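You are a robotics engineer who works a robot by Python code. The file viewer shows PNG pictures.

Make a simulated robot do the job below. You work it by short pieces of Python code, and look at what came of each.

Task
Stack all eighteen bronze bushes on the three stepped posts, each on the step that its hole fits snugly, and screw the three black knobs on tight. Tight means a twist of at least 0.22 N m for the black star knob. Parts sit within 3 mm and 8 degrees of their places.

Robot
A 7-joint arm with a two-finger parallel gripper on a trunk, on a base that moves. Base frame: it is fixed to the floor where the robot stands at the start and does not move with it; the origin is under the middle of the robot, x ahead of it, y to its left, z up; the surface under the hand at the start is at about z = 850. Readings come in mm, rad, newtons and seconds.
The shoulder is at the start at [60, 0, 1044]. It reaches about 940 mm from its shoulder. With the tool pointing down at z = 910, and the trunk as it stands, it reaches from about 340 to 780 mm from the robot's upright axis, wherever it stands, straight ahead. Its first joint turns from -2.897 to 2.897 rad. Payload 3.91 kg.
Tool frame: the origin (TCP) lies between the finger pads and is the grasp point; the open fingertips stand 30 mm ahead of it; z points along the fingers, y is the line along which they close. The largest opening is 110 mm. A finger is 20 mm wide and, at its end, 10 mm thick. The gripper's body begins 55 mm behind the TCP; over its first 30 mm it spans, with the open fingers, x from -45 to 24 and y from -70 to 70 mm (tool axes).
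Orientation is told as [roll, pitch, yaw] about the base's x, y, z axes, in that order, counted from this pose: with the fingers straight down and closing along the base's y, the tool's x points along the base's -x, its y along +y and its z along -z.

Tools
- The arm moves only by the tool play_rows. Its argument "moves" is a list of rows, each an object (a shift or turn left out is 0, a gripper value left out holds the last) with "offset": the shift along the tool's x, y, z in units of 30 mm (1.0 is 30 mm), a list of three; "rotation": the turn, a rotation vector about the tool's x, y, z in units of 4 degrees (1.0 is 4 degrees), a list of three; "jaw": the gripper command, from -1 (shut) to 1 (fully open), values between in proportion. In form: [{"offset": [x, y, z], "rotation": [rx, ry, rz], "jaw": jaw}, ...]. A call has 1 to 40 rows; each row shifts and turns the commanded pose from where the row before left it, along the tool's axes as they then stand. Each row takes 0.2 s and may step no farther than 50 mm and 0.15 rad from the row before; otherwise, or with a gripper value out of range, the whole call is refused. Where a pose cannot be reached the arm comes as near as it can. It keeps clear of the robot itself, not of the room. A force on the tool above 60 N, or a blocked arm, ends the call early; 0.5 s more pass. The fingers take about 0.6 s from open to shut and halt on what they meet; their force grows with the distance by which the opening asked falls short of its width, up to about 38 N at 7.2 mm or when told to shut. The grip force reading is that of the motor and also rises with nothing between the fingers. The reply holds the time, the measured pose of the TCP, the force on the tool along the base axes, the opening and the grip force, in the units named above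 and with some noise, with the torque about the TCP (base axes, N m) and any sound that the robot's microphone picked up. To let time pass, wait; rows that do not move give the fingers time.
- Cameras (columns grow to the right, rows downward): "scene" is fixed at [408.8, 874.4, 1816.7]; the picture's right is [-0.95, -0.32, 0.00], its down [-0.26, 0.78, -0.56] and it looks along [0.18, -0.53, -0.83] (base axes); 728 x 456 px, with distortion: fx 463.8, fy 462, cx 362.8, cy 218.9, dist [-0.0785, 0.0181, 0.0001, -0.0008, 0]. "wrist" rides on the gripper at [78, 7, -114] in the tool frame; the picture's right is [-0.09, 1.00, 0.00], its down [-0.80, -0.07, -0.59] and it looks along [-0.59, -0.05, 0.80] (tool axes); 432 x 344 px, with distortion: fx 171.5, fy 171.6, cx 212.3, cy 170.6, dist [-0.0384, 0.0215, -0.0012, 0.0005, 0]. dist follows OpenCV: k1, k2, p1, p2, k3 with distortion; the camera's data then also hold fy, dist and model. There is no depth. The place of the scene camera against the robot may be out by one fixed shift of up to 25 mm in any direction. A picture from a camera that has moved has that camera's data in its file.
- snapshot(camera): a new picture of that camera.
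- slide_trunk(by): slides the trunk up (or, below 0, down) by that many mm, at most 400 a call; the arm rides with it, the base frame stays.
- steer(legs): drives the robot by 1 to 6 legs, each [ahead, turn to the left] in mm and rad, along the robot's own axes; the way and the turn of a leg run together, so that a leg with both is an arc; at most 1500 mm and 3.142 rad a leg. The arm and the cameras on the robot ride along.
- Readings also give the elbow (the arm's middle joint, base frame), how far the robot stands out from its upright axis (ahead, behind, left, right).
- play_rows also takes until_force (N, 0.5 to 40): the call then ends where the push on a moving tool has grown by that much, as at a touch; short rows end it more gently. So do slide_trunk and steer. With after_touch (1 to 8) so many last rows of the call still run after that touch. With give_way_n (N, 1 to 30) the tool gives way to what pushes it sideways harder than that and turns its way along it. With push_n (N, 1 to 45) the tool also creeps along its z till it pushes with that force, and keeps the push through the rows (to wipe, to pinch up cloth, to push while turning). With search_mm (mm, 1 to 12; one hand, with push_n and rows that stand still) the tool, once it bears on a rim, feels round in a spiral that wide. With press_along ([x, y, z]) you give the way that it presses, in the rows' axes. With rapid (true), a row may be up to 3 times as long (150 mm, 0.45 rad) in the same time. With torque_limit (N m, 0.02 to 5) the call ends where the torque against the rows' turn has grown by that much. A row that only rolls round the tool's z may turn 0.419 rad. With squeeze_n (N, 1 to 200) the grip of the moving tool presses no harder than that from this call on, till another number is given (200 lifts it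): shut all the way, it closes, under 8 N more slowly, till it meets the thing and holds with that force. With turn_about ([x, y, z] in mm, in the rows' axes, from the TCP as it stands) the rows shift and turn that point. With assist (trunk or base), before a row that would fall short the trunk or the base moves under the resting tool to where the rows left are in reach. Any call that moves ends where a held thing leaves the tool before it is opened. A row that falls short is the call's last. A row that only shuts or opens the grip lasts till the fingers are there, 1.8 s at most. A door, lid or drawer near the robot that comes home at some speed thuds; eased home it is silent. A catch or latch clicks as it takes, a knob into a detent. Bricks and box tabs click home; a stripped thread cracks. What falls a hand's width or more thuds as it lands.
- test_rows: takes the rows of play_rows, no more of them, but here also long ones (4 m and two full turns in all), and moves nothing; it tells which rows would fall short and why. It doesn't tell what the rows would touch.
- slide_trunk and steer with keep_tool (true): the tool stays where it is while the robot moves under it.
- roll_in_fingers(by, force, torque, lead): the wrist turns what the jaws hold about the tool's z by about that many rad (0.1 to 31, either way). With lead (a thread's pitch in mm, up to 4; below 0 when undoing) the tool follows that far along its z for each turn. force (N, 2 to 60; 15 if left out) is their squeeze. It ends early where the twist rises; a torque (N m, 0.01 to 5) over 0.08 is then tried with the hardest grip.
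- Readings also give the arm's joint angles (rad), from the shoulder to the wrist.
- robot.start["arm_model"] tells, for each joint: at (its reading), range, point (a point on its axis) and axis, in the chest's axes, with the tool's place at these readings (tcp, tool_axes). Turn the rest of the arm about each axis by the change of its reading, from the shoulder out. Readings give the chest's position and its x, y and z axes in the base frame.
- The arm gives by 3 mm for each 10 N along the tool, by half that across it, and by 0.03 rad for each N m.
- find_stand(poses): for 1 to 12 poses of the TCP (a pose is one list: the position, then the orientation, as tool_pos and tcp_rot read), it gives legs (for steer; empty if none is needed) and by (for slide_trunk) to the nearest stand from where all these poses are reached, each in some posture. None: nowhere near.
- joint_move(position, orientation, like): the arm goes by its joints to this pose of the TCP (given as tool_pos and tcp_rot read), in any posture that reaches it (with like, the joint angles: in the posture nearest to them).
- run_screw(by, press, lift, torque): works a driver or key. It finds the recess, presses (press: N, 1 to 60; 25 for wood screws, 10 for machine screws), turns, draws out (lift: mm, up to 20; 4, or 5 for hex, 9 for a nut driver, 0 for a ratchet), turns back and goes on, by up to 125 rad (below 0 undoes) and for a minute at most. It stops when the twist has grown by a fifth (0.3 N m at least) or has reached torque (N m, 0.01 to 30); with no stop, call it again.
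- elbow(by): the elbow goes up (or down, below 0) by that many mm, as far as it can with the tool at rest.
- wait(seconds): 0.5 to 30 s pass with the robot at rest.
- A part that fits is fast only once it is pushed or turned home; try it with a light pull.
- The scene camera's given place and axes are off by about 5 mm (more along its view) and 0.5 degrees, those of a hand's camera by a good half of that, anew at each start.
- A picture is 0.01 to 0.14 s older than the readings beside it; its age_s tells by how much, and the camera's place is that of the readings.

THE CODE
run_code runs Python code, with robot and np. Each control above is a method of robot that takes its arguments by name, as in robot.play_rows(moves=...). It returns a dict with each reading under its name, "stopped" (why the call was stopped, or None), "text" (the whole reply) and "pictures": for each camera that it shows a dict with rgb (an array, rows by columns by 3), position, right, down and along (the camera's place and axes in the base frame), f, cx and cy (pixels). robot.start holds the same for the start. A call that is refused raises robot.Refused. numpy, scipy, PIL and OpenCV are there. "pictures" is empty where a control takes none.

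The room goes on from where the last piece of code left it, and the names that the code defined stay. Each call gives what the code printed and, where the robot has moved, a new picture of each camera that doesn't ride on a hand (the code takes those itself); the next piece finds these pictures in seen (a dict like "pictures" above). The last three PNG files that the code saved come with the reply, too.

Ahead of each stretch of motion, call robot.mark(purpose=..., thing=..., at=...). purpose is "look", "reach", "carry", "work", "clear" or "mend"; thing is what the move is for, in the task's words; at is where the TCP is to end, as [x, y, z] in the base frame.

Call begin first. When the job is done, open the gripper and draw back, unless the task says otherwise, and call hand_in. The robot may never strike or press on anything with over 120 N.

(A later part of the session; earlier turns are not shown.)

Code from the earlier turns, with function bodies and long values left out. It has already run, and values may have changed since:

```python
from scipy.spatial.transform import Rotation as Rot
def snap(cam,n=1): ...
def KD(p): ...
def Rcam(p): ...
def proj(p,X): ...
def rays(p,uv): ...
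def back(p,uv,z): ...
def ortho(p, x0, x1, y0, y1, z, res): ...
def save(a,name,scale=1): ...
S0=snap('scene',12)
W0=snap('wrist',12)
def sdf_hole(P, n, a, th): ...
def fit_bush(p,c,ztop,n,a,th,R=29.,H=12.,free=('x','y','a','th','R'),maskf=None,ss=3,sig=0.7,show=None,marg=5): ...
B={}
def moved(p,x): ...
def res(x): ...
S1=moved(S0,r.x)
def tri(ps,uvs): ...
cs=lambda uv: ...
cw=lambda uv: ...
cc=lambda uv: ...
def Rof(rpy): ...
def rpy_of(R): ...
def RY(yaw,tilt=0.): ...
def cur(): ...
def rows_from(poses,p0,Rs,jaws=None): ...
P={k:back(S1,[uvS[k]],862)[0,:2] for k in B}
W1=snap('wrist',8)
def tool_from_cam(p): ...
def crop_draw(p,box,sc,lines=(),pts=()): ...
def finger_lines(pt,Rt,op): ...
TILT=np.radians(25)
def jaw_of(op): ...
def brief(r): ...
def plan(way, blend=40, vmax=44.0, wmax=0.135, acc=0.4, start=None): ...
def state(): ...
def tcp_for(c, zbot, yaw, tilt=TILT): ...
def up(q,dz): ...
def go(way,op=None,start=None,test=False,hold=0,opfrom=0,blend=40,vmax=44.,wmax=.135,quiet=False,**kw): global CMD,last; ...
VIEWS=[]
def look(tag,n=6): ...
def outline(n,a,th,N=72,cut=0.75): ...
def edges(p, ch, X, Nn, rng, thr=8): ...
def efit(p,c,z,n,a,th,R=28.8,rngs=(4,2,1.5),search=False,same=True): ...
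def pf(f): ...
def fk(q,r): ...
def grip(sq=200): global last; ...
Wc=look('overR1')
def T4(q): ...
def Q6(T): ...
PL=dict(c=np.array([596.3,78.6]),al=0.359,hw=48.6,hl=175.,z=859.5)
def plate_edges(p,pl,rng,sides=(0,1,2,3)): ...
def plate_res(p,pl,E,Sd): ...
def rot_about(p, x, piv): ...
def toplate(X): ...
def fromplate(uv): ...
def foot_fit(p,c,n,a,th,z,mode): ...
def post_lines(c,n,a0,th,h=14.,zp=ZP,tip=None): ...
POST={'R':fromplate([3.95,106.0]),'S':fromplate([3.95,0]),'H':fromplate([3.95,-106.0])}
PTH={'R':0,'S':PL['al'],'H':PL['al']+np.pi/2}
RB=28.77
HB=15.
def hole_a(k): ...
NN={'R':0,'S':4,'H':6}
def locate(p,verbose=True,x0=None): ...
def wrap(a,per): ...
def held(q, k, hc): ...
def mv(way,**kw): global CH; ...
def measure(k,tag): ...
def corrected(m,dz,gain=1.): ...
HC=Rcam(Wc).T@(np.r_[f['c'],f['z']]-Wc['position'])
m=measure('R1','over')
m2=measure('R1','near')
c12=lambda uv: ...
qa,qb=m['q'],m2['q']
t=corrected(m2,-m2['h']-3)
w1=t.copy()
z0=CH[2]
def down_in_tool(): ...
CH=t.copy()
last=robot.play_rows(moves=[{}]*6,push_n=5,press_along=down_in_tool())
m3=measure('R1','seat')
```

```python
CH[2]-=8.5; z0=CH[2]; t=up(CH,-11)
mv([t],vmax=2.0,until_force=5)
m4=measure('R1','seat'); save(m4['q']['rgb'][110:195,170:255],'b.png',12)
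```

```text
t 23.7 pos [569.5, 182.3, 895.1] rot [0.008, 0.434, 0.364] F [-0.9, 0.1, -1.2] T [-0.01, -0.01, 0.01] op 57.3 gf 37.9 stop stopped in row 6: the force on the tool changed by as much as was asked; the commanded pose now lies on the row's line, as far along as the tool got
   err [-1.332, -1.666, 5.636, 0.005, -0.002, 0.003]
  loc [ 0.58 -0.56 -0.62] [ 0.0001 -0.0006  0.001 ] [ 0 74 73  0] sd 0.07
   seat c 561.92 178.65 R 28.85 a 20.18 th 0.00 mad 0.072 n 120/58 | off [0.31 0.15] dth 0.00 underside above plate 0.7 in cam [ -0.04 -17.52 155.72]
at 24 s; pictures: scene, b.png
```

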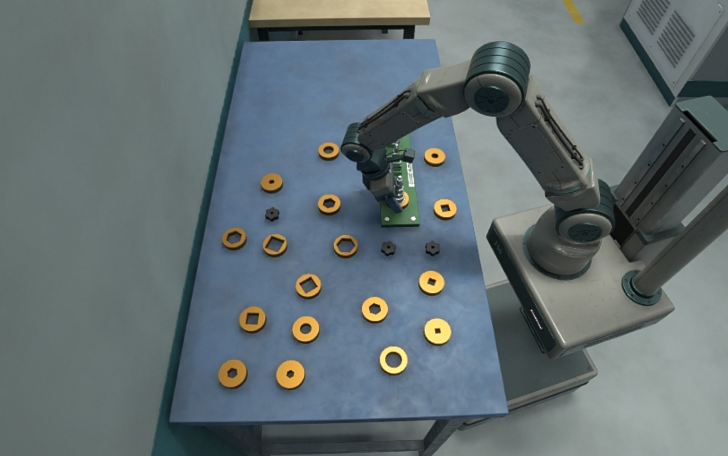

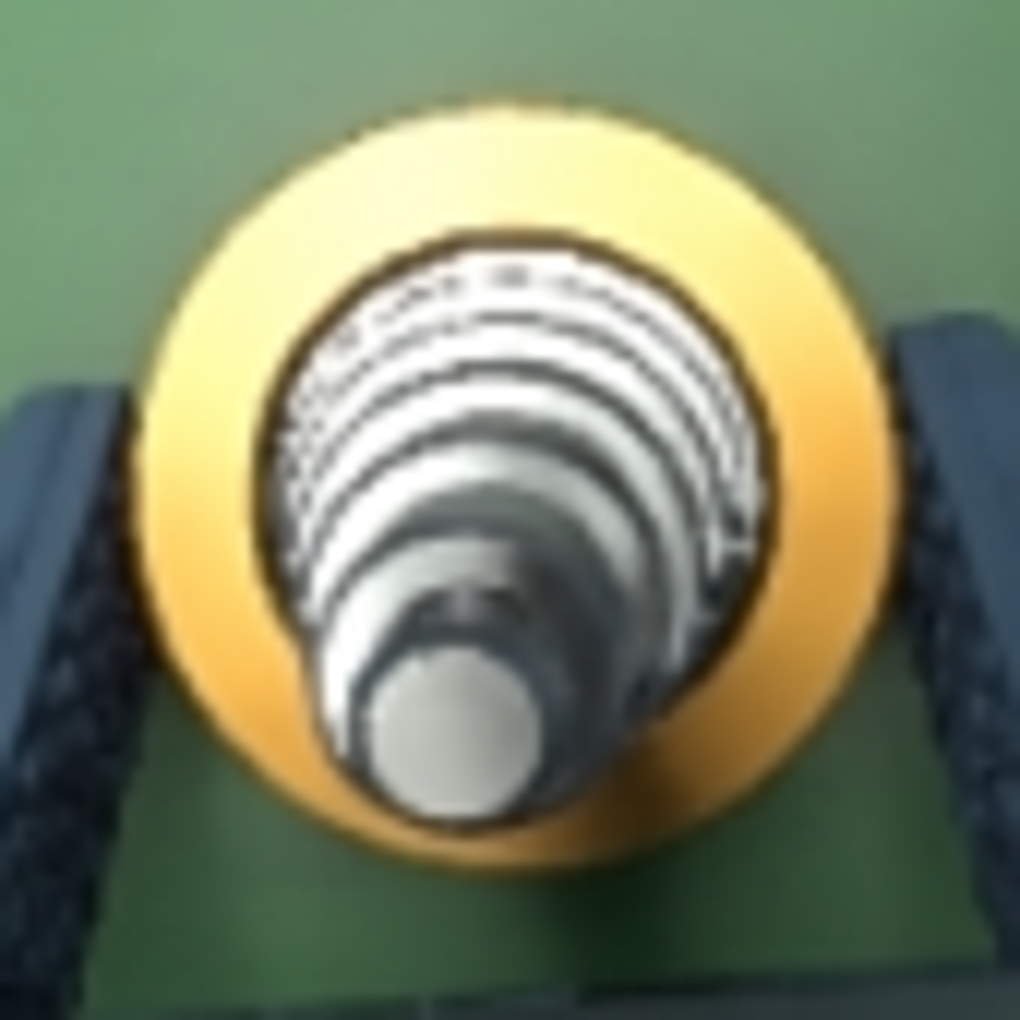

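```python
ZT=847.6; ZTOP=862.3; H0=0.7
TH={k:B[k]['th'] for k in B}
P['R5']=np.array([509.2,-10.6]);P['S4']=np.array([439.5,157.0]);P['S5']=np.array([419.9,373.8]);P['H4']=np.array([521.6,479.6]);P['R2']=np.array([448,576.])
ON={'R':1,'S':0,'H':0}; TABLE=set(P)-{'R1'}
def boxpts(x,y,z,st=6):
    g=[np.linspace(a,b,max(2,int((b-a)/st)+2)) for a,b in (x,y,z)]; G=np.stack(np.meshgrid(*g,indexing='ij'),-1)
    mk=np.ones(G.shape[:3],bool); mk[1:-1,1:-1,1:-1]=False; return G[mk]
BODY=np.vstack([boxpts((-45,24),(-70,70),(-85,-55),4),boxpts((-55,28),(-75,75),(-125,-85)),boxpts((-45,45),(-45,45),(-240,-125),10),boxpts((62,108),(-15,28),(-145,-100))])
def hand_pts(op,withbush):
    L=[BODY]
    for s in (-1,1):
        L+=[boxpts((-10,10),sorted((s*op/2,s*(op/2+10))),(5,30),4),boxpts((-11,11),sorted((s*op/2,s*(op/2+16))),(-55,8),4)]
    if withbush:
        t=np.linspace(0,2*np.pi,36); Rt=RY(0,TILT)
        for z in (-34.5,-20): L.append(np.c_[-9.3+RB*np.cos(t),RB*np.sin(t),np.full(36,z)]@Rt)
    return np.vstack(L)
def obstacles():
    O=[(k,P[k],19 if k[0]=='K' else RB,ZT+(19 if k[0]=='K' else 15)) for k in TABLE]
    for s in 'RSH':
        for i in range(6): O.append((s+'post',POST[s],RB if i<ON[s] else (hole_a(s+str(i+1))-.5)*{'R':1,'S':1.414,'H':1.155}[s],PL['z']+H0+15*(i+1)))
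        O.append((s+'post',POST[s],3.5,963))
    return O
def clearance(way,op,withbush=False,own=None,blend=40,start=None):
    Q=plan(way,blend,start=CH if start is None else start); Q=np.vstack([CH if start is None else start,Q]); Q=np.stack([np.interp(np.arange(0,len(Q)-.99,.25),np.arange(len(Q)),Q[:,j]) for j in range(6)],1)
    Hh=hand_pts(op,withbush); out={}
    for q in Q:
        X=Hh@Rof(q[3:]).T+q[:3]; X=X[X[:,2]<1010]
        if not len(X): continue
        for nm,c,r,zt in obstacles():
            if np.hypot(*(c-q[:2]))>220: continue
            dr=np.hypot(X[:,0]-c[0],X[:,1]-c[1])-r; dz=X[:,2]-zt
            d=(np.hypot(np.maximum(dr,0),np.maximum(dz,0))+np.minimum(np.maximum(dr,dz),0)).min()
            out[nm]=min(out.get(nm,1e9),round(float(d),1))
    return dict(sorted(out.items(),key=lambda a:a[1])[:4])
SH=np.array([107.1,166.6])+60*np.array([.8085,.5884])
def pick_options(k):
    n=NN[k[0]]; per=2*np.pi/n if n else np.pi/6; y0=PL['al']-(wrap(PTH[k[0]]-TH[k],per) if n else 0); out=[]
    for j in range(-7,8):
        y=y0+j*per
        if abs(y-PL['al'])>3.1: continue
        w=P[k]+95.6*np.array([np.cos(y),np.sin(y)])-SH; d=np.linalg.norm(w); rel=y-np.arctan2(w[1],w[0])
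        if 300<d<722 and abs(rel)<2.85: out.append((round(y,3),round(d),round(rel,2)))
    return sorted(out,key=lambda o:abs(o[0]-PL['al']))[:3]
for k in sorted(TABLE):
    if k[0]!='K': print(k,[tuple(map(float,o)) for o in pick_options(k)])
CH=up(t,5.2); print(CH)
ZG=848.8; ZTR=1008.
def way_to_pick(k,yaw):
    g=tcp_for(P[k],ZG,yaw); a=CH.copy(); a[2]=max(ZTR,CH[2]+35); a[3]=0
    b=up(g,95); b[:2]+=(a[:2]-g[:2])*min(.3,25/np.linalg.norm(a[:2]-g[:2]))
    return [a,b,up(g,35)],g
way,g=way_to_pick('H1',pick_options('H1')[0][0]); print(clearance(way,74,blend=[40,45])); go(way,start=CH,test=True,blend=[40,45])
```

```text
H1 [(0.251, 601.0, -0.03), (1.299, 562.0, 0.87), (-0.796, 556.0, -0.93)]
H2 [(2.865, 699.0, 2.52), (-2.371, 696.0, -2.58)]
H3 [(0.636, 652.0, 0.49), (-0.412, 655.0, -0.41), (1.683, 573.0, 1.45)]
H4 [(-0.024, 538.0, -0.56), (1.024, 550.0, 0.31), (-1.071, 455.0, -1.51)]
H5 [(-2.016, 698.0, -2.67), (3.22, 709.0, 2.43)]
H6 [(-1.318, 633.0, -1.96), (2.871, 632.0, 1.97)]
R2 [(0.364, 559.0, -0.45), (0.888, 570.0, -0.02), (-0.16, 528.0, -0.91)]
R3 [(0.888, 700.0, 0.97), (1.411, 654.0, 1.47), (1.935, 605.0, 2.01)]
R4 [(0.364, 708.0, -0.24), (0.888, 709.0, 0.21), (-0.16, 685.0, -0.7)]
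R5 [(0.364, 478.0, 0.75), (0.888, 436.0, 1.21), (-0.16, 503.0, 0.31)]
R6 [(1.935, 712.0, 1.78), (2.458, 669.0, 2.33), (-2.254, 679.0, -2.18)]
S1 [(1.522, 714.0, 1.1), (-1.62, 650.0, -1.78), (3.093, 587.0, 2.74)]
S2 [(0.916, 681.0, 0.38), (-0.655, 640.0, -1.0), (2.487, 559.0, 1.86)]
S3 [(-1.27, 704.0, -1.7), (3.443, 631.0, 2.84)]
S4 [(0.494, 368.0, 0.49), (-1.077, 354.0, -0.7)]
S5 [(-0.069, 396.0, -0.5), (1.502, 381.0, 0.72)]
S6 [(0.402, 446.0, -0.4), (-1.169, 325.0, -1.81), (1.973, 414.0, 0.87)]
[570.8325 183.966  894.6635   0.0028   0.436    0.3607]
{'Rpost': 6.4, 'H1': 24.3, 'Spost': 32.3, 'H3': 64.9}
10 every row is in reach
at 24 s; pictures: scene
```

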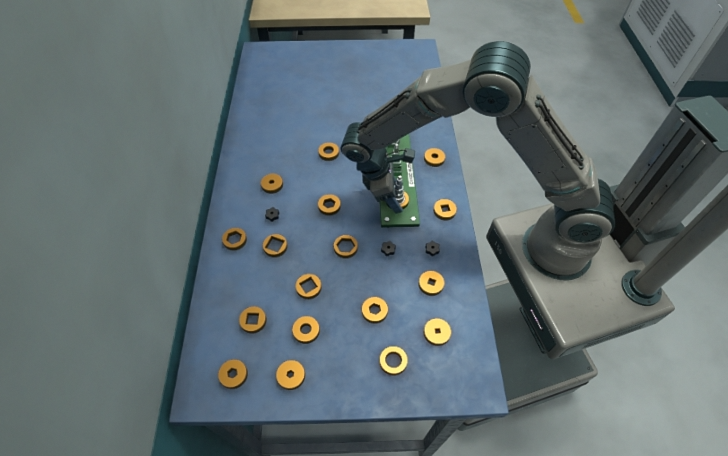

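```python
SHAPE={'R':'round','S':'square','H':'hex'}
def nm(k): return 'black knob' if k[0]=='K' else 'bronze bush (%s hole, step %s)'%(SHAPE[k[0]],k[1])
def release(k,op=74):
    global last
    robot.mark(purpose='clear',thing=nm(k),at=CH[:3].tolist())
    last=robot.play_rows(moves=[dict(jaw=jaw_of(op))]); brief(last)
INH={}
def pick(k,yaw,way=None,blend=[40,45]):
    global HC
    w,g=way_to_pick(k,yaw); way=way or w
    cl=clearance(way,74,blend=blend); print('clear',cl); assert min(cl.values())>4
    robot.mark(purpose='reach',thing=nm(k),at=g[:3].tolist())
    r=mv(way,blend=blend); assert r['stopped'] is None
    pick2(k,yaw)
def pick2(k,yaw):
    global HC
    p=look('pre'+k,4); n=NN[k[0]]
    f=efit(p,P[k],ZTOP,n,hole_a(k),TH[k],rngs=(6,2,1.5),search=True); print('  pre',pf(f),(f['c']-P[k]).round(1))
    assert abs(f['R']-RB)<.8 and abs(f['a']*RB/f['R']-hole_a(k))<.7 and f['mad']<.25
    pt,Rt=tool_from_cam(p); e=rpy_of(Rt)
    if n: yaw=yaw+wrap(f['th']-TH[k],2*np.pi/n)
    g=tcp_for(f['c'],ZG,yaw); g[:2]+=CH[:2]-pt[:2]
    dzv=(p['position'][2]-ZTOP)*RB/f['R']-156.7; dzr=last['tool_pos'][2]-g[2]; print('  down by picture %.1f by reading %.1f'%(dzv,dzr))
    g[2]=CH[2]-(dzv+dzr)/2; g[5]-=wrap(e[2]-CH[5],2*np.pi)
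    cl=clearance([g],74); print('  clear',cl); assert min(cl.values())>2
    r=mv([g],vmax=22); assert r['stopped'] is None and abs(r['contact_force'][2])<4
    grip(); assert 56<last['opening']<58.5
    p=look('grip'+k,4); X,f=held(p,k,HC); HC=Rcam(p).T@(X-p['position'])
    pt,Rt=tool_from_cam(p); y=rpy_of(Rt)[2]; o=Rot.from_euler('z',-y).apply(X-pt)
    INH[k]=dict(tool=Rt.T@(X-pt),th=f['th']-y); TABLE.discard(k)
    print('  held',pf(f),'HC',HC.round(2),'from tcp',o.round(2),'th in hand %.2f'%np.degrees(wrap(f['th']-y,2*np.pi/n) if n else 0))
    save(p['rgb'],'a.png',2)
X,f=held(Wc,'R1',HC); pt,Rt=tool_from_cam(Wc); INH['R1']=dict(tool=Rt.T@(X-pt),th=0)
release('R1')
pick('H1',pick_options('H1')[0][0])
```

```text
t 24.3 pos [569.6, 182.3, 895.1] rot [0.008, 0.434, 0.364] F [-0.2, -0.9, -0.1] T [0.0, -0.02, 0.03] op 74.2 gf 0.0 stop None
clear {'Rpost': 6.4, 'H1': 24.3, 'Spost': 32.3, 'H3': 64.9}
t 26.8 pos [648.2, 348.9, 918.0] rot [-0.001, 0.441, 0.253] F [0.6, -0.4, -0.1] T [0.01, -0.01, 0.05] op 74.2 gf 0.0 stop None
   err [-0.375, 0.903, 1.285, -0.001, 0.005, 0.002]
  pre c 640.48 346.54 R 28.71 a 19.90 th 44.82 mad 0.070 n 120/72 [0.6 0.8]
  down by picture 36.0 by reading 36.3
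  clear {'H1': 7.4, 'H3': 50.2, 'S2': 50.6, 'K2': 79.5}
t 28.0 pos [647.9, 347.7, 881.9] rot [0.001, 0.441, 0.253] F [-0.2, 0.6, -0.3] T [0.0, 0.02, 0.01] op 74.2 gf 0.0 stop None
   err [-2.201, -1.537, 1.341, 0.001, 0.005, -0.001]
t 29.0 pos [647.9, 348.2, 882.1] rot [-0.002, 0.441, 0.252] F [-1.7, 0.1, 0.4] T [-0.05, -0.02, 0.03] op 57.2 gf 38.1 stop None
  held c 640.61 344.78 R 28.73 a 19.95 th 104.63 mad 0.065 n 120/72 HC [ -0.05 -16.89 156.51] from tcp [ -8.68  -0.02 -20.85] th in hand -29.89
at 29 s; pictures: scene, a.png
```

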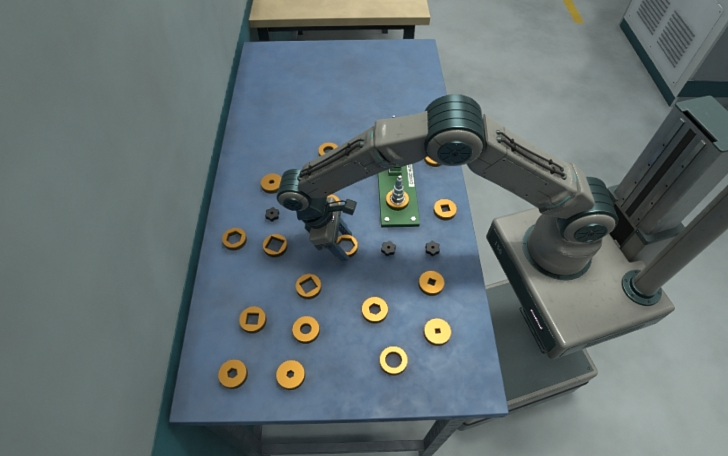

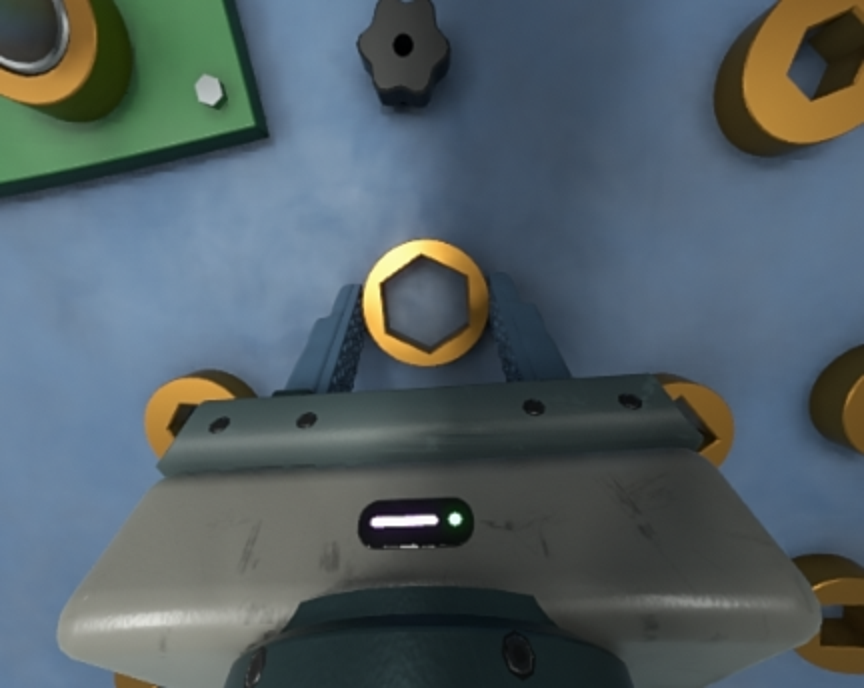

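```python
OFFS={'R':np.zeros(6),'S':np.zeros(6),'H':np.zeros(6)}
def place_pose(k,h):
    # commanded pose that should put the bush's underside h over the plate
    n=NN[k[0]]; yaw=PL['al']+(wrap(PTH[k[0]]-INH[k]['th']-PL['al'],2*np.pi/n) if n else 0)
    p=np.r_[POST[k[0]],PL['z']+h+HB]-RY(yaw,TILT)@INH[k]['tool']
    return np.r_[p,0,TILT,yaw]+OFFS[k[0]]
def way_to_post(k,h=109):
    t=place_pose(k,h); s=CH.copy(); d=s[:2]-t[:2]; L=np.linalg.norm(d)
    a=up(s,85 if L>260 else 135); b=t.copy(); b[2]=1026; b[:2]+=d/L*8
    return [a,b,t]
def carry(k,way=None,blend=[45,40]):
    way=way or way_to_post(k)
    cl=clearance(way,57.5,True,blend=blend); print('clear',cl); assert min(cl.values())>4
    robot.mark(purpose='carry',thing=nm(k),at=place_pose(k,15*ON[k[0]]+H0)[:3].tolist())
    r=mv(way,blend=blend,hold=1); assert r['stopped'] is None
    return measure(k,'over')
m=carry('H1'); q=m['q']
for mode in (0,2):
    x,n_,m_=foot_fit(q,POST['H'],6,19.4,PTH['H'],874.5,mode); print(toplate(x[:2]),x[2],np.degrees(x[3]-PTH['H']),n_,m_)
save(q['rgb'],'a.png',3); save(q['rgb'][110:195,170:255],'b.png',12)
```

```text
clear {'Spost': 13.9, 'Hpost': 21.1, 'Rpost': 42.6, 'S2': 50.6}
t 30.8 pos [647.6, 206.6, 991.9] rot [-0.002, 0.436, 0.298] F [-0.6, -0.5, 0.3] T [0.01, 0.04, -0.01] op 0.2 gf 27.3 stop stopped in row 7: the held thing left the tool; the commanded pose is now the measured one
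   err [1.884, 222.848, -12.478, -0.002, -0.0, -0.064]
Traceback (most recent call last):
  File "code26", line 18, in <module>
    m=carry('H1'); q=m['q']
  File "code26", line 16, in carry
    r=mv(way,blend=blend,hold=1); assert r['stopped'] is None
                                         ^^^^^^^^^^^^^^^^^^^^
AssertionError
at 31 s; pictures: scene
```

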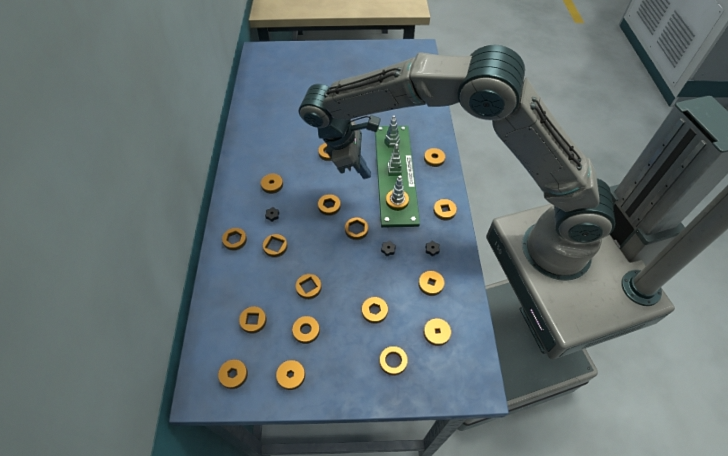

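```python
print(last['text'])
p=look('drop'); save(p['rgb'],'a.png',3)
S=snap('scene',6); S2=dict(S1); S2['rgb']=S['rgb']
c=back(S2,[(356.5,226)],862)[0]
print(min([fit_bush(S2,c,862,6,19.6,th,free=('x','y','a','th','R','H','sig'),ss=4,marg=8) for th in (0,.35,.7)],key=lambda f:f['rms']))
ims=[]
for tag in ('gripR1','gripH1'):
    v=[v for v in VIEWS if v['tag']==tag][0]; pt,Rt=tool_from_cam(v); g=dict(v); g['rgb']=255*(v['rgb']/255)**0.7
    ims.append(crop_draw(g,(155,110,275,195),9,finger_lines(pt,Rt,57.3)))
save(np.vstack(ims),'b.png')
save(np.hstack([S0['rgb'][100:420,190:490],S['rgb'][100:420,190:490]]),'c.png',2.5)
```

```text
time: 30.8
tool_pos: [647.6, 206.6, 991.9]
tcp_rot: [-0.002, 0.436, 0.298]
contact_force: [-0.6, -0.5, 0.3]
ft_torque: [0.01, 0.04, -0.01]
opening: 0.2
gripper_force: 27.3
joint angles: [0.476, 0.637, -0.148, 1.487, -0.031, 1.443, -0.274]
elbow: [409.7, 236.4, 1324.4]
joints allow a turn about the tool's z of: [4.189, -3.491]
trunk travel left (down, up): [-489.0, 121.0]
robot x, y, heading: [106.2, 165.9, 0.629]
stands out: [606.0, 259.0, 258.0, 371.0]
chest position: [107.1, 166.6, 1043.7]
chest axes: [[0.8086, 0.5884, -0.0001], [-0.5884, 0.8086, 0.0], [0.0001, 0.0001, 1.0]]
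heard: thud
stopped in row 7: the held thing left the tool; the commanded pose is now the measured one
{'x': 633.402, 'y': 285.507, 'z': 862.0, 'a': 19.685, 'th': 0.278, 'R': 28.628, 'H': 12.755, 'sig': 0.546, 'rms': 9.554, 'n': 6.0}
at 31 s; pictures: a.png, b.png, c.png
```

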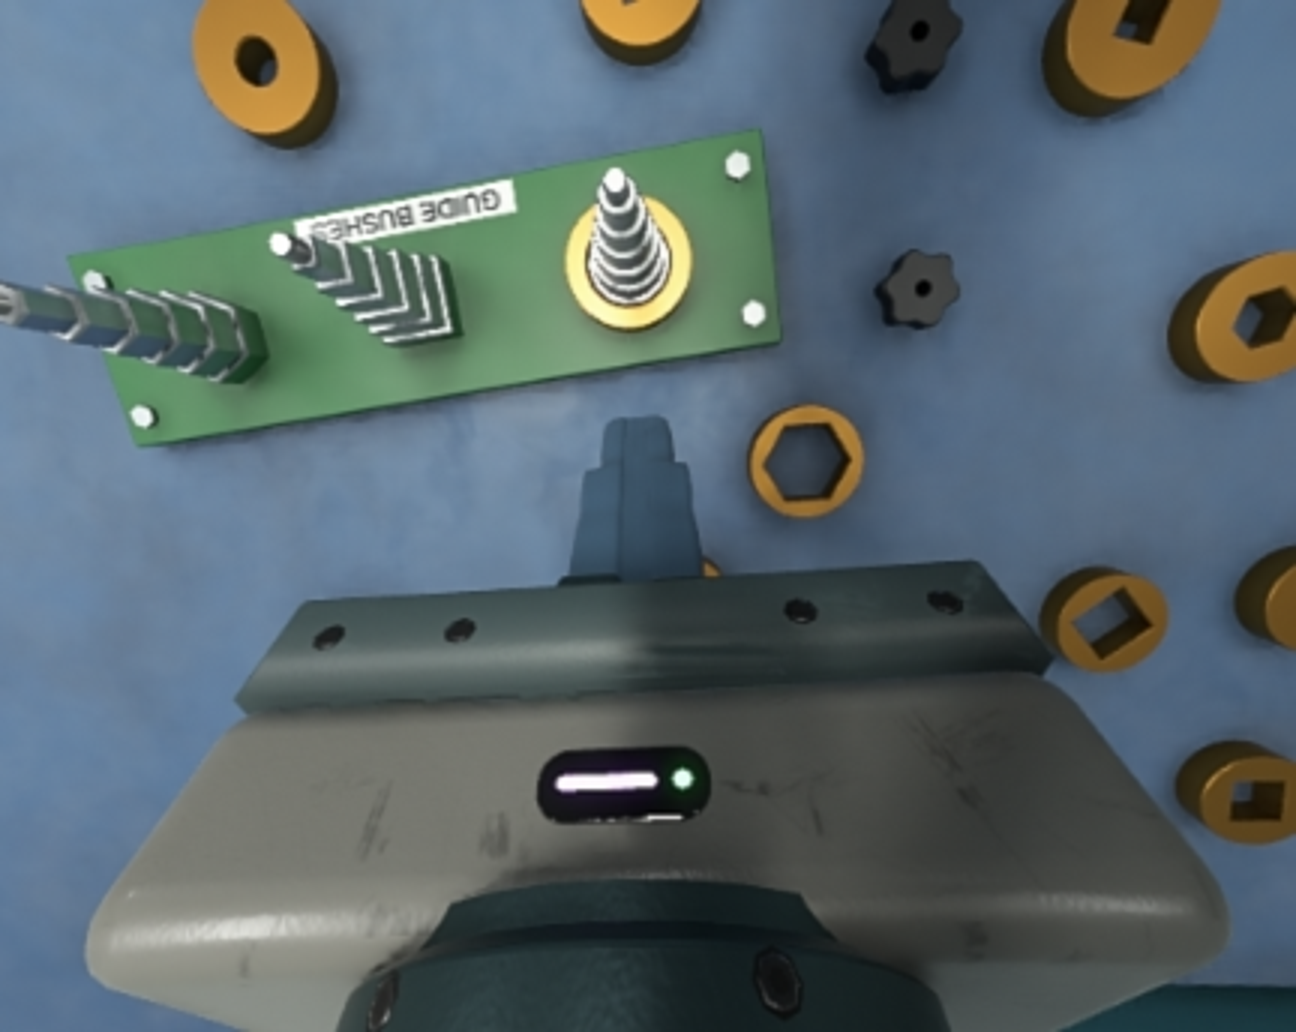

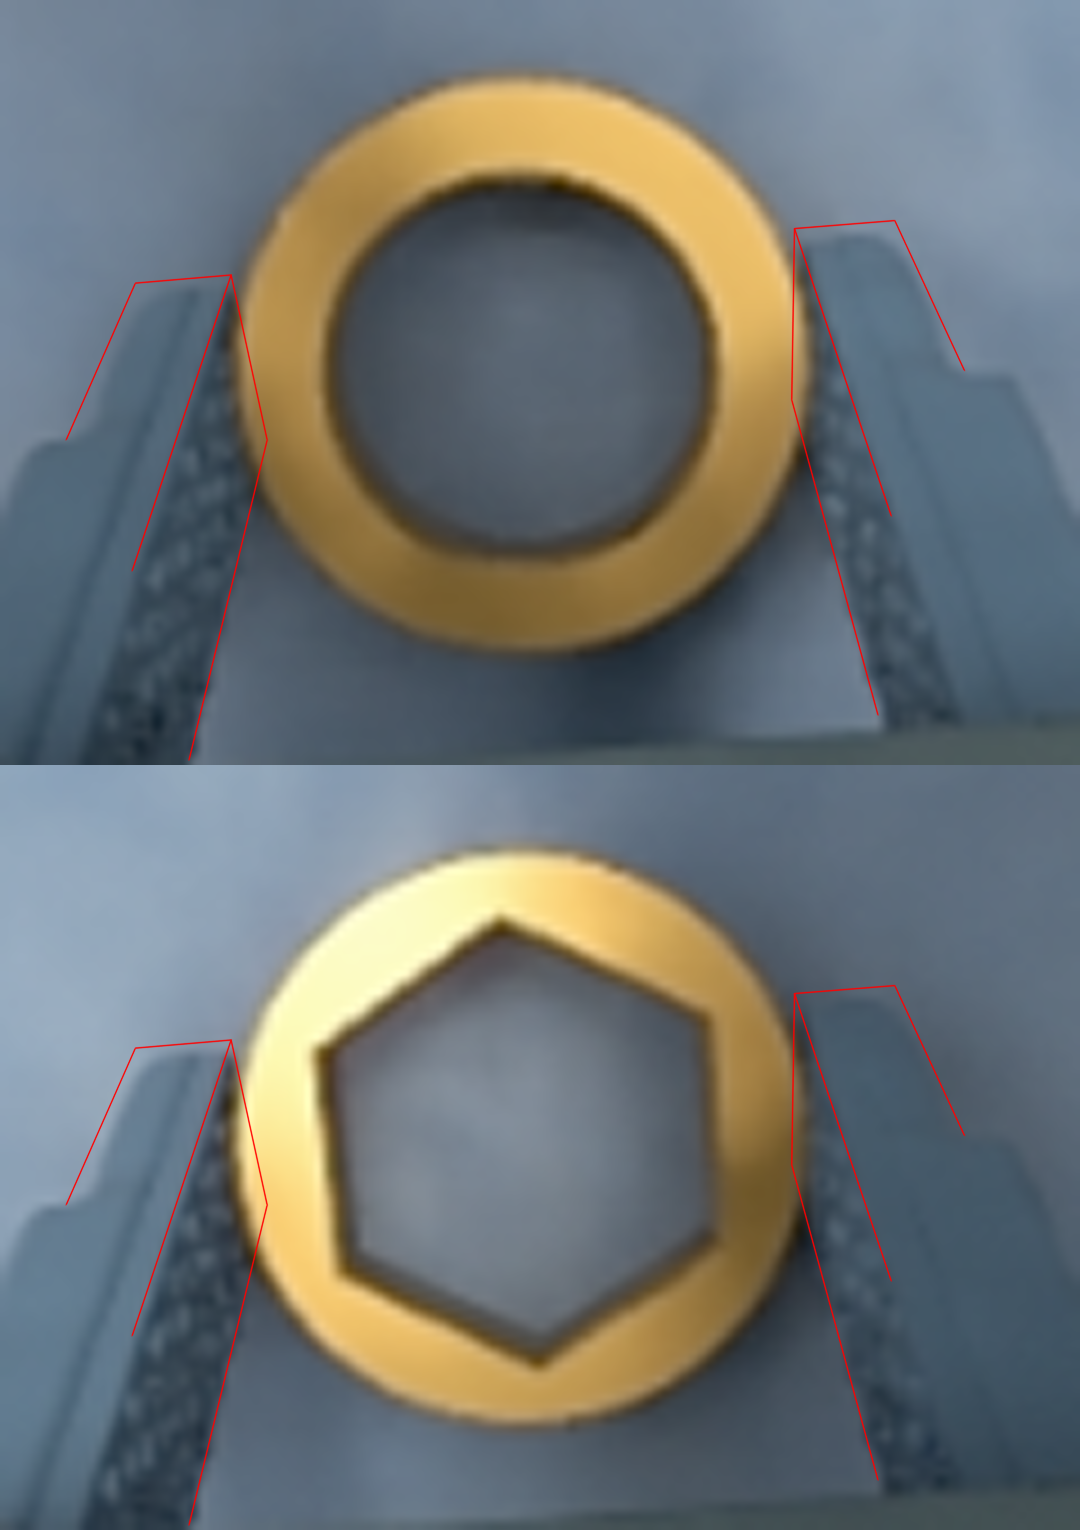

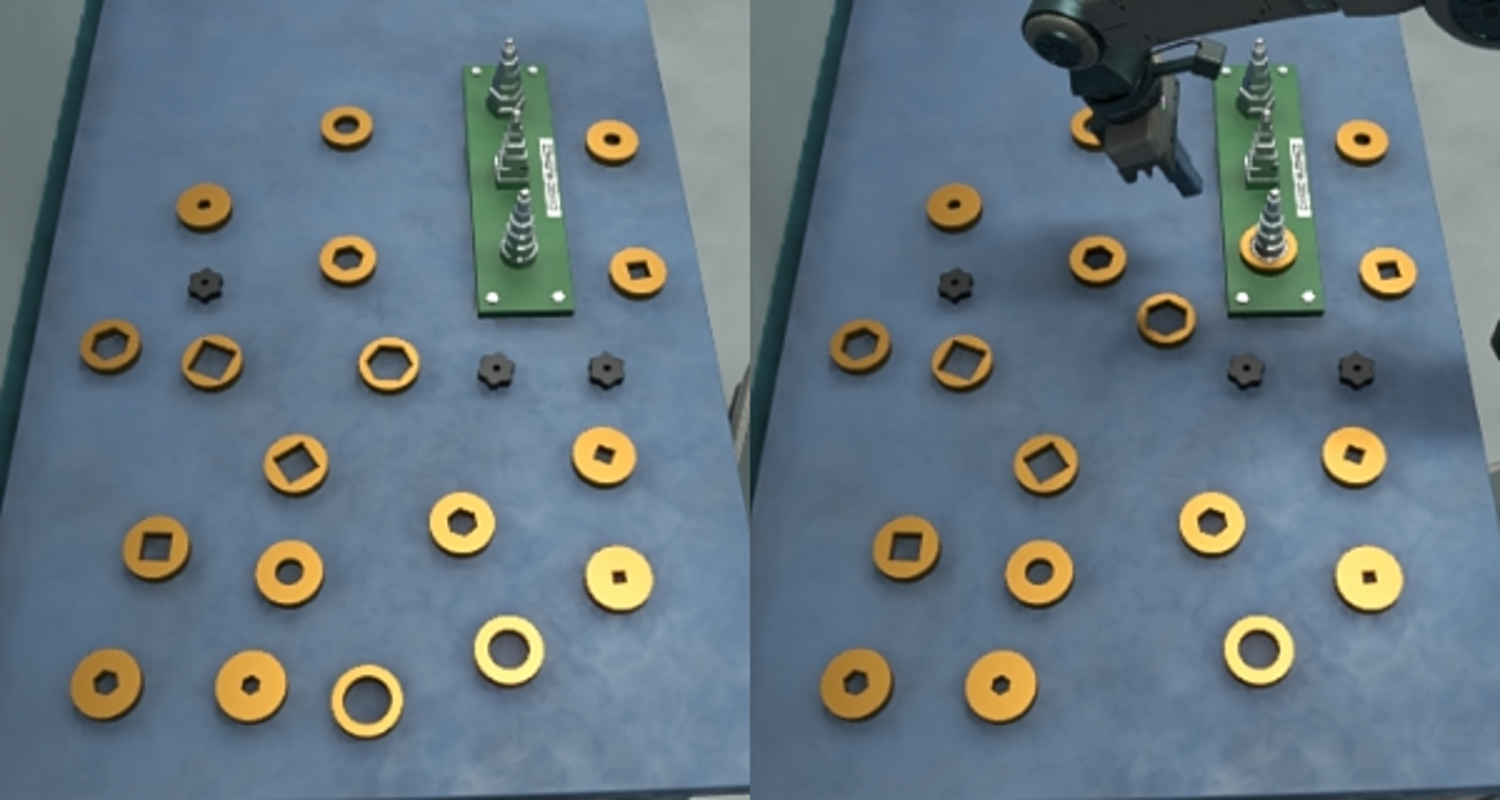

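```python
q=locate(p); f=efit(q,[633,287.5],ZTOP,6,19.9,0.278,search=True); print(pf(f)); P['H1']=f['c']; TH['H1']=f['th']; TABLE.add('H1')
for k in ['H4','S2','R5']:
    f=efit(q,P[k],ZTOP,NN[k[0]],hole_a(k),TH[k]) if k!='S2' else None
    if f: print(k,pf(f),fit_bush(q,f['c'],ZTOP,NN[k[0]],f['a'],f['th'],R=f['R'],H=14,free=('H','sig'))['H'])
print('R tip',tri([qa,qb,q],[c12((558,503)),c12((453,633)),cw((614,180))]),POST['R'])
print('S tip',tri([qa,qb,q],[(np.array((987,277))+.5)/10-.5+[20,132],cw((66,530)),cw((281,243))]),POST['S'])
pt,Rt=tool_from_cam(q); CH=(state()+np.r_[pt,rpy_of(Rt)])/2; print(CH)
k='H1'; yaw=pick_options(k)[0][0]; g=tcp_for(P[k],ZG,yaw); print(yaw)
way=[up(g,85),up(g,30)]; print(clearance(way,74))
robot.mark(purpose='mend',thing=nm(k),at=g[:3].tolist())
mv(way,op=74)
p=look('pre'+k,4); f=efit(p,P[k],ZTOP,6,hole_a(k),TH[k],rngs=(6,2,1.5),search=True); print('  pre',pf(f),(f['c']-P[k]).round(1))
pt,Rt=tool_from_cam(p); g=tcp_for(f['c'],ZG,yaw); g[:2]+=CH[:2]-pt[:2]
dzv=(p['position'][2]-ZTOP)*RB/f['R']-156.7; dzr=last['tool_pos'][2]-g[2]; print(dzv,dzr); g[2]=CH[2]-(dzv+dzr)/2
Q=np.vstack([plan([g],vmax=5,start=CH)]+[up(g,-0.8*i) for i in range(1,10)])
last=robot.play_rows(moves=rows_from([(a[:3],Rof(a[3:])) for a in Q],CH[:3],Rof(CH[3:])),until_force=3); brief(last); print(len(Q),g)
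p=look('touch',4); X,f=held(p,k,HC); pt,Rt=tool_from_cam(p); print(pf(f),X-pt,pt); save(p['rgb'],'a.png',3)
```

```text
loc [0.72 0.89 1.21] [ 0.0007 -0.0023 -0.004 ] [  0 108  57  30] sd 0.09
c 633.49 287.33 R 28.48 a 19.73 th 16.41 mad 0.080 n 120/72
H4 c 522.13 476.71 R 28.33 a 12.00 th 28.94 mad 0.133 n 72/55 14.013
R5 c 509.52 -9.52 R 28.73 a 9.67 th 0.00 mad 0.104 n 90/72 14.413
R tip (array([561.9301, 179.1363, 963.0633]), [array([0.31, 0.09]), array([ 0.47, -0.2 ]), array([-0.64,  0.06])]) [562.1786 178.8044]
S tip (array([598.9743,  81.8632, 963.7693]), [array([0.6 , 0.08]), array([ 0.72, -0.11]), array([-1.07, -0.23])]) [599.9205  79.7511]
[647.2022 206.5134 992.2185  -0.0011   0.4348   0.2969]
0.81
{'H1': 19.7, 'H3': 31.5, 'K2': 39.2, 'Rpost': 71.7}
t 32.8 pos [637.4, 294.3, 912.0] rot [-0.001, 0.441, 0.812] F [0.0, 0.7, -0.6] T [-0.01, -0.03, -0.04] op 74.2 gf 0.0 stop None
   err [-2.279, 0.47, 0.285, -0.001, 0.005, 0.002]
  pre c 633.87 289.01 R 28.62 a 19.90 th 16.05 mad 0.063 n 120/72 [0.4 1.7]
29.688494738931468 30.284583771493544
t 36.0 pos [639.6, 294.9, 882.0] rot [-0.001, 0.441, 0.812] F [0.3, 1.1, 0.8] T [0.02, 0.03, -0.02] op 74.2 gf 0.2 stop stopped in row 13: the force on the tool changed by as much as was asked; the commanded pose now lies on the row's line, as far along as the tool got
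18 [640.9822 295.151  881.7289   0.       0.4363   0.81  ]
c 633.04 288.60 R 28.84 a 20.08 th 135.92 mad 0.056 n 120/72 [ -6.8162  -5.881  -20.4977] [639.8223 294.4663 880.1927]
at 36 s; pictures: scene, a.png
```

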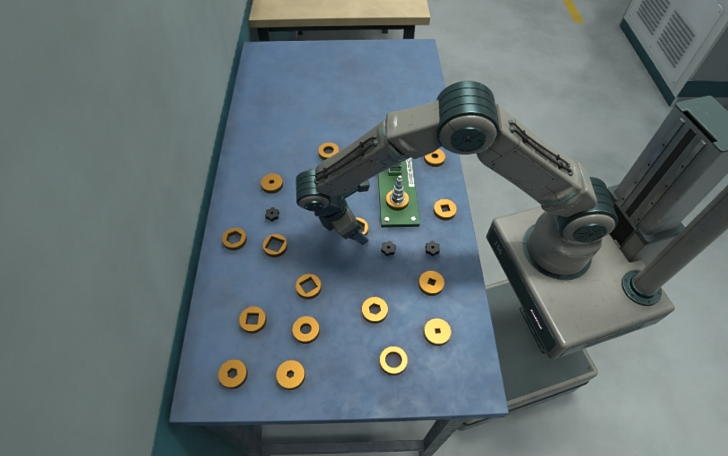

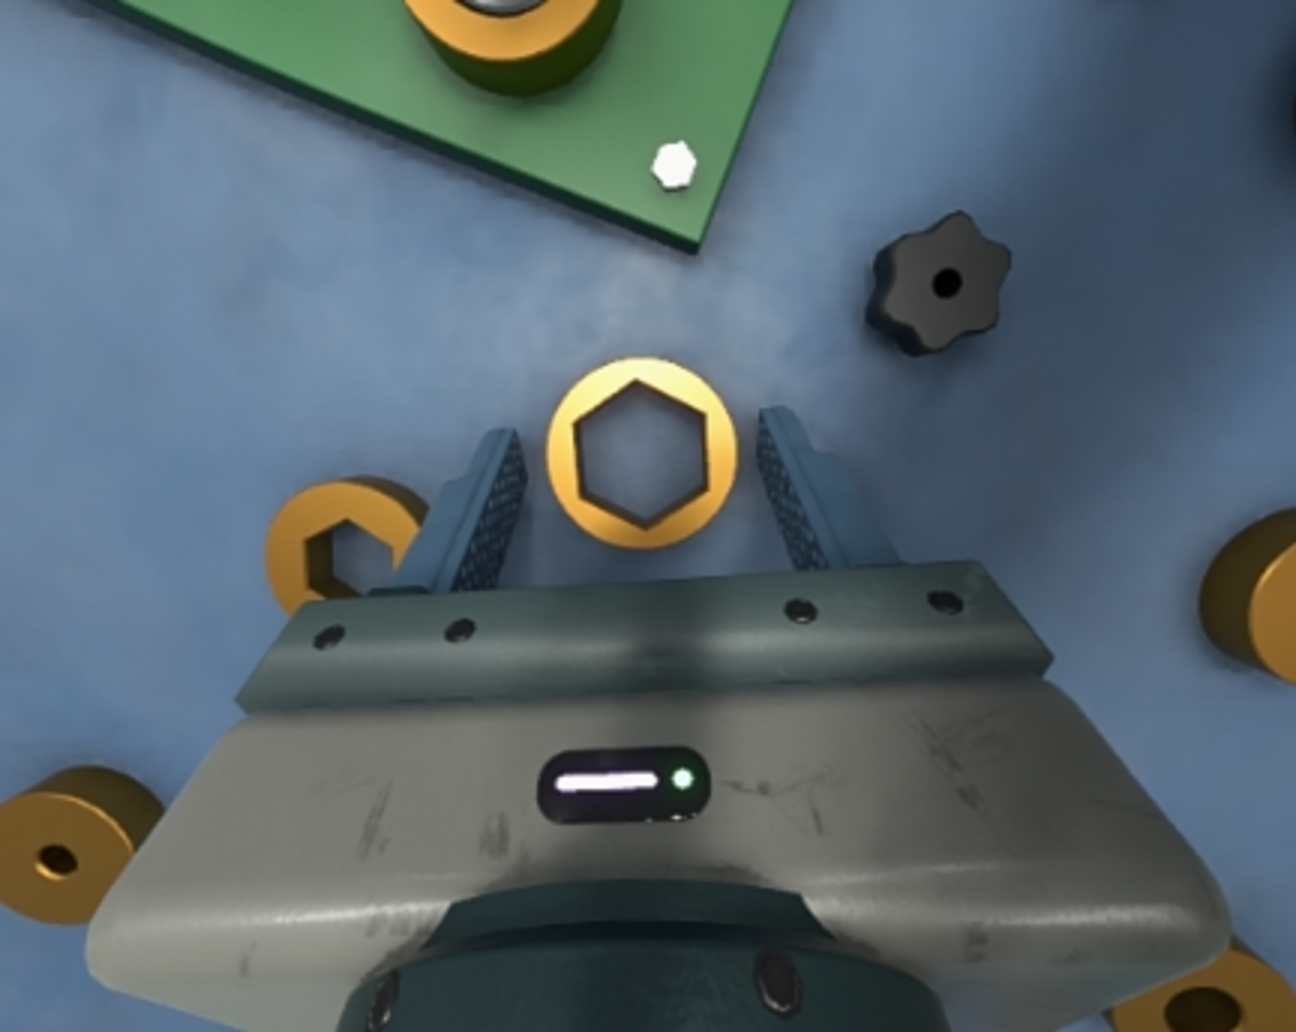

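```python
CH=up(g,-0.6)
def grip_at(t,sq=200):
    global last,CH
    rows=rows_from([(t[:3],Rof(t[3:]))],CH[:3],Rof(CH[3:]),[-1])+[dict(jaw=-1)]*3
    last=robot.play_rows(moves=rows,squeeze_n=sq); CH=t.copy(); brief(last)
t=up(CH,0.7); t[:2]+=0.85*np.array([-np.sin(yaw),np.cos(yaw)])
grip_at(t)
def inhand(k,tag='grip'):
    global HC
    p=look(tag+k,4); X,f=held(p,k,HC); HC=Rcam(p).T@(X-p['position']); n=NN[k[0]]
    pt,Rt=tool_from_cam(p); y=rpy_of(Rt)[2]; o=Rot.from_euler('z',-y).apply(X-pt)
    INH[k]=dict(tool=Rt.T@(X-pt),th=f['th']-y); TABLE.discard(k)
    print('  held',pf(f),'HC',HC.round(2),'from tcp',o.round(2),'th in hand %.2f'%np.degrees(wrap(f['th']-y,2*np.pi/n) if n else 0))
    return p
inhand(k)
mv([up(CH,15)],vmax=10,hold=4); print(last.get('mean force'))
p=inhand(k,'lift'); save(p['rgb'],'a.png',3)
```

```text
t 36.9 pos [639.5, 295.4, 882.0] rot [-0.001, 0.441, 0.812] F [-0.3, 0.3, -0.1] T [0.05, 0.06, 0.0] op 57.1 gf 38.4 stop None
  held c 633.58 288.42 R 28.88 a 20.10 th 136.07 mad 0.061 n 120/72 HC [ -0.03 -17.08 155.88] from tcp [ -8.98   0.07 -20.27] th in hand 29.45
t 38.6 pos [639.5, 295.7, 894.9] rot [-0.001, 0.441, 0.812] F [0.9, 0.0, -2.0] T [0.05, -0.03, 0.01] op 57.1 gf 38.0 stop None
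   err [-0.867, -0.037, -1.929, -0.001, 0.005, 0.002]
[0.12, 0.06, -1.65]
  held c 635.21 289.22 R 28.75 a 20.05 th 136.10 mad 0.056 n 120/72 HC [ -0.03 -17.06 156.01] from tcp [ -8.92   0.01 -20.4 ] th in hand 29.46
at 39 s; pictures: scene, a.png
```

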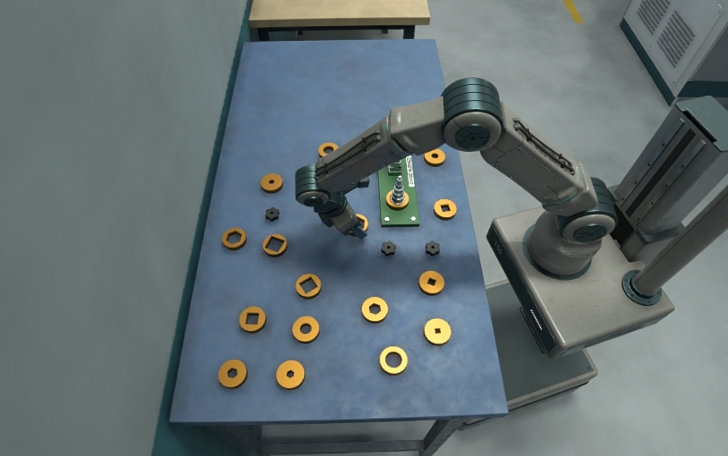

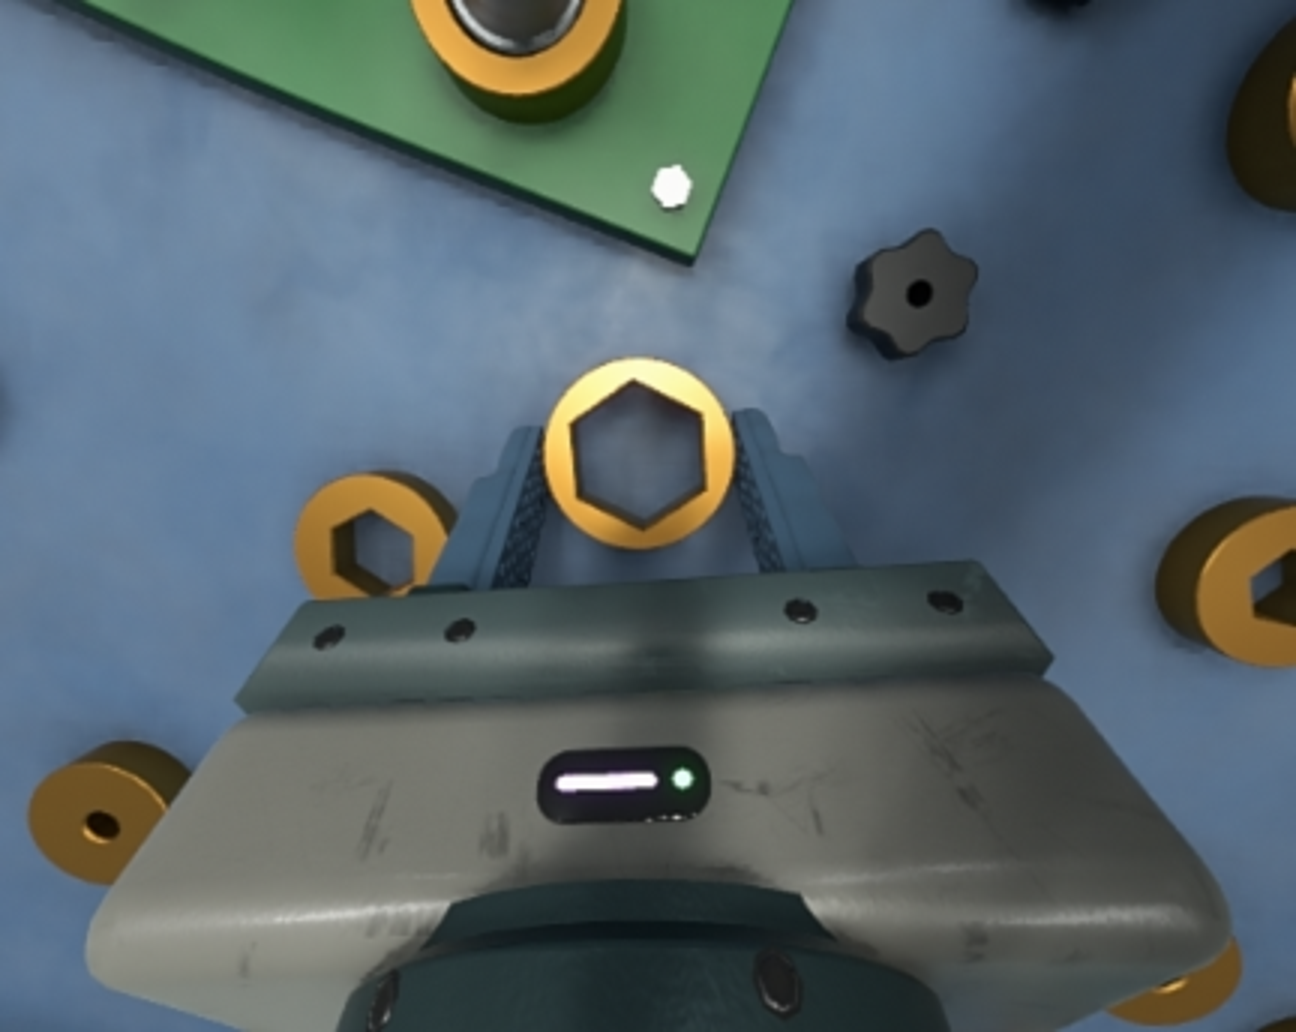

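```python
def carry(k,way=None,blend=[45,40],vmax=38):
    way=way or way_to_post(k)
    cl=clearance(way,57.5,True,blend=blend); print('clear',cl); assert min(cl.values())>4
    robot.mark(purpose='carry',thing=nm(k),at=place_pose(k,15*ON[k[0]]+H0)[:3].tolist())
    r=mv(way,blend=blend,hold=1,vmax=vmax); assert r['stopped'] is None
    return measure(k,'over')
way=way_to_post('H1'); way[0][2]-=10
m=carry('H1',way); q=m['q']
for mode in (0,2):
    x,n_,m_=foot_fit(q,POST['H'],6,19.4,PTH['H'],874.5,mode); print(toplate(x[:2]),x[2],np.degrees(x[3]-PTH['H']),n_,m_)
save(q['rgb'],'a.png',3); save(q['rgb'][110:195,170:255],'b.png',12)
```

```text
clear {'Spost': 11.6, 'Hpost': 20.6, 'H3': 33.6, 'Rpost': 37.7}
t 41.7 pos [645.6, -15.1, 1005.4] rot [-0.001, 0.435, 0.376] F [0.3, 0.2, -2.2] T [0.02, -0.04, -0.01] op 57.1 gf 38.0 stop None
   err [-0.351, 1.017, 1.477, -0.001, -0.001, 0.003]
  loc [ 0.82 -2.84  1.74] [ 0.0023 -0.0001 -0.0018] [ 89 108  31  35] sd 0.12
   over c 638.03 -21.65 R 28.74 a 20.06 th 111.23 mad 0.072 n 119/72 | off [-0.38  2.35] dth -0.37 underside above plate 111.0 in cam [ -0.01 -17.13 156.14]
[   3.8873 -105.8332] 19.43151787155865 -0.4072347763134931 72 0.1901966335295704
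[   3.8671 -105.9946] 19.208517738645774 -0.5249467698874154 60 0.1326795384634991
at 42 s; pictures: scene, a.png, b.png
```

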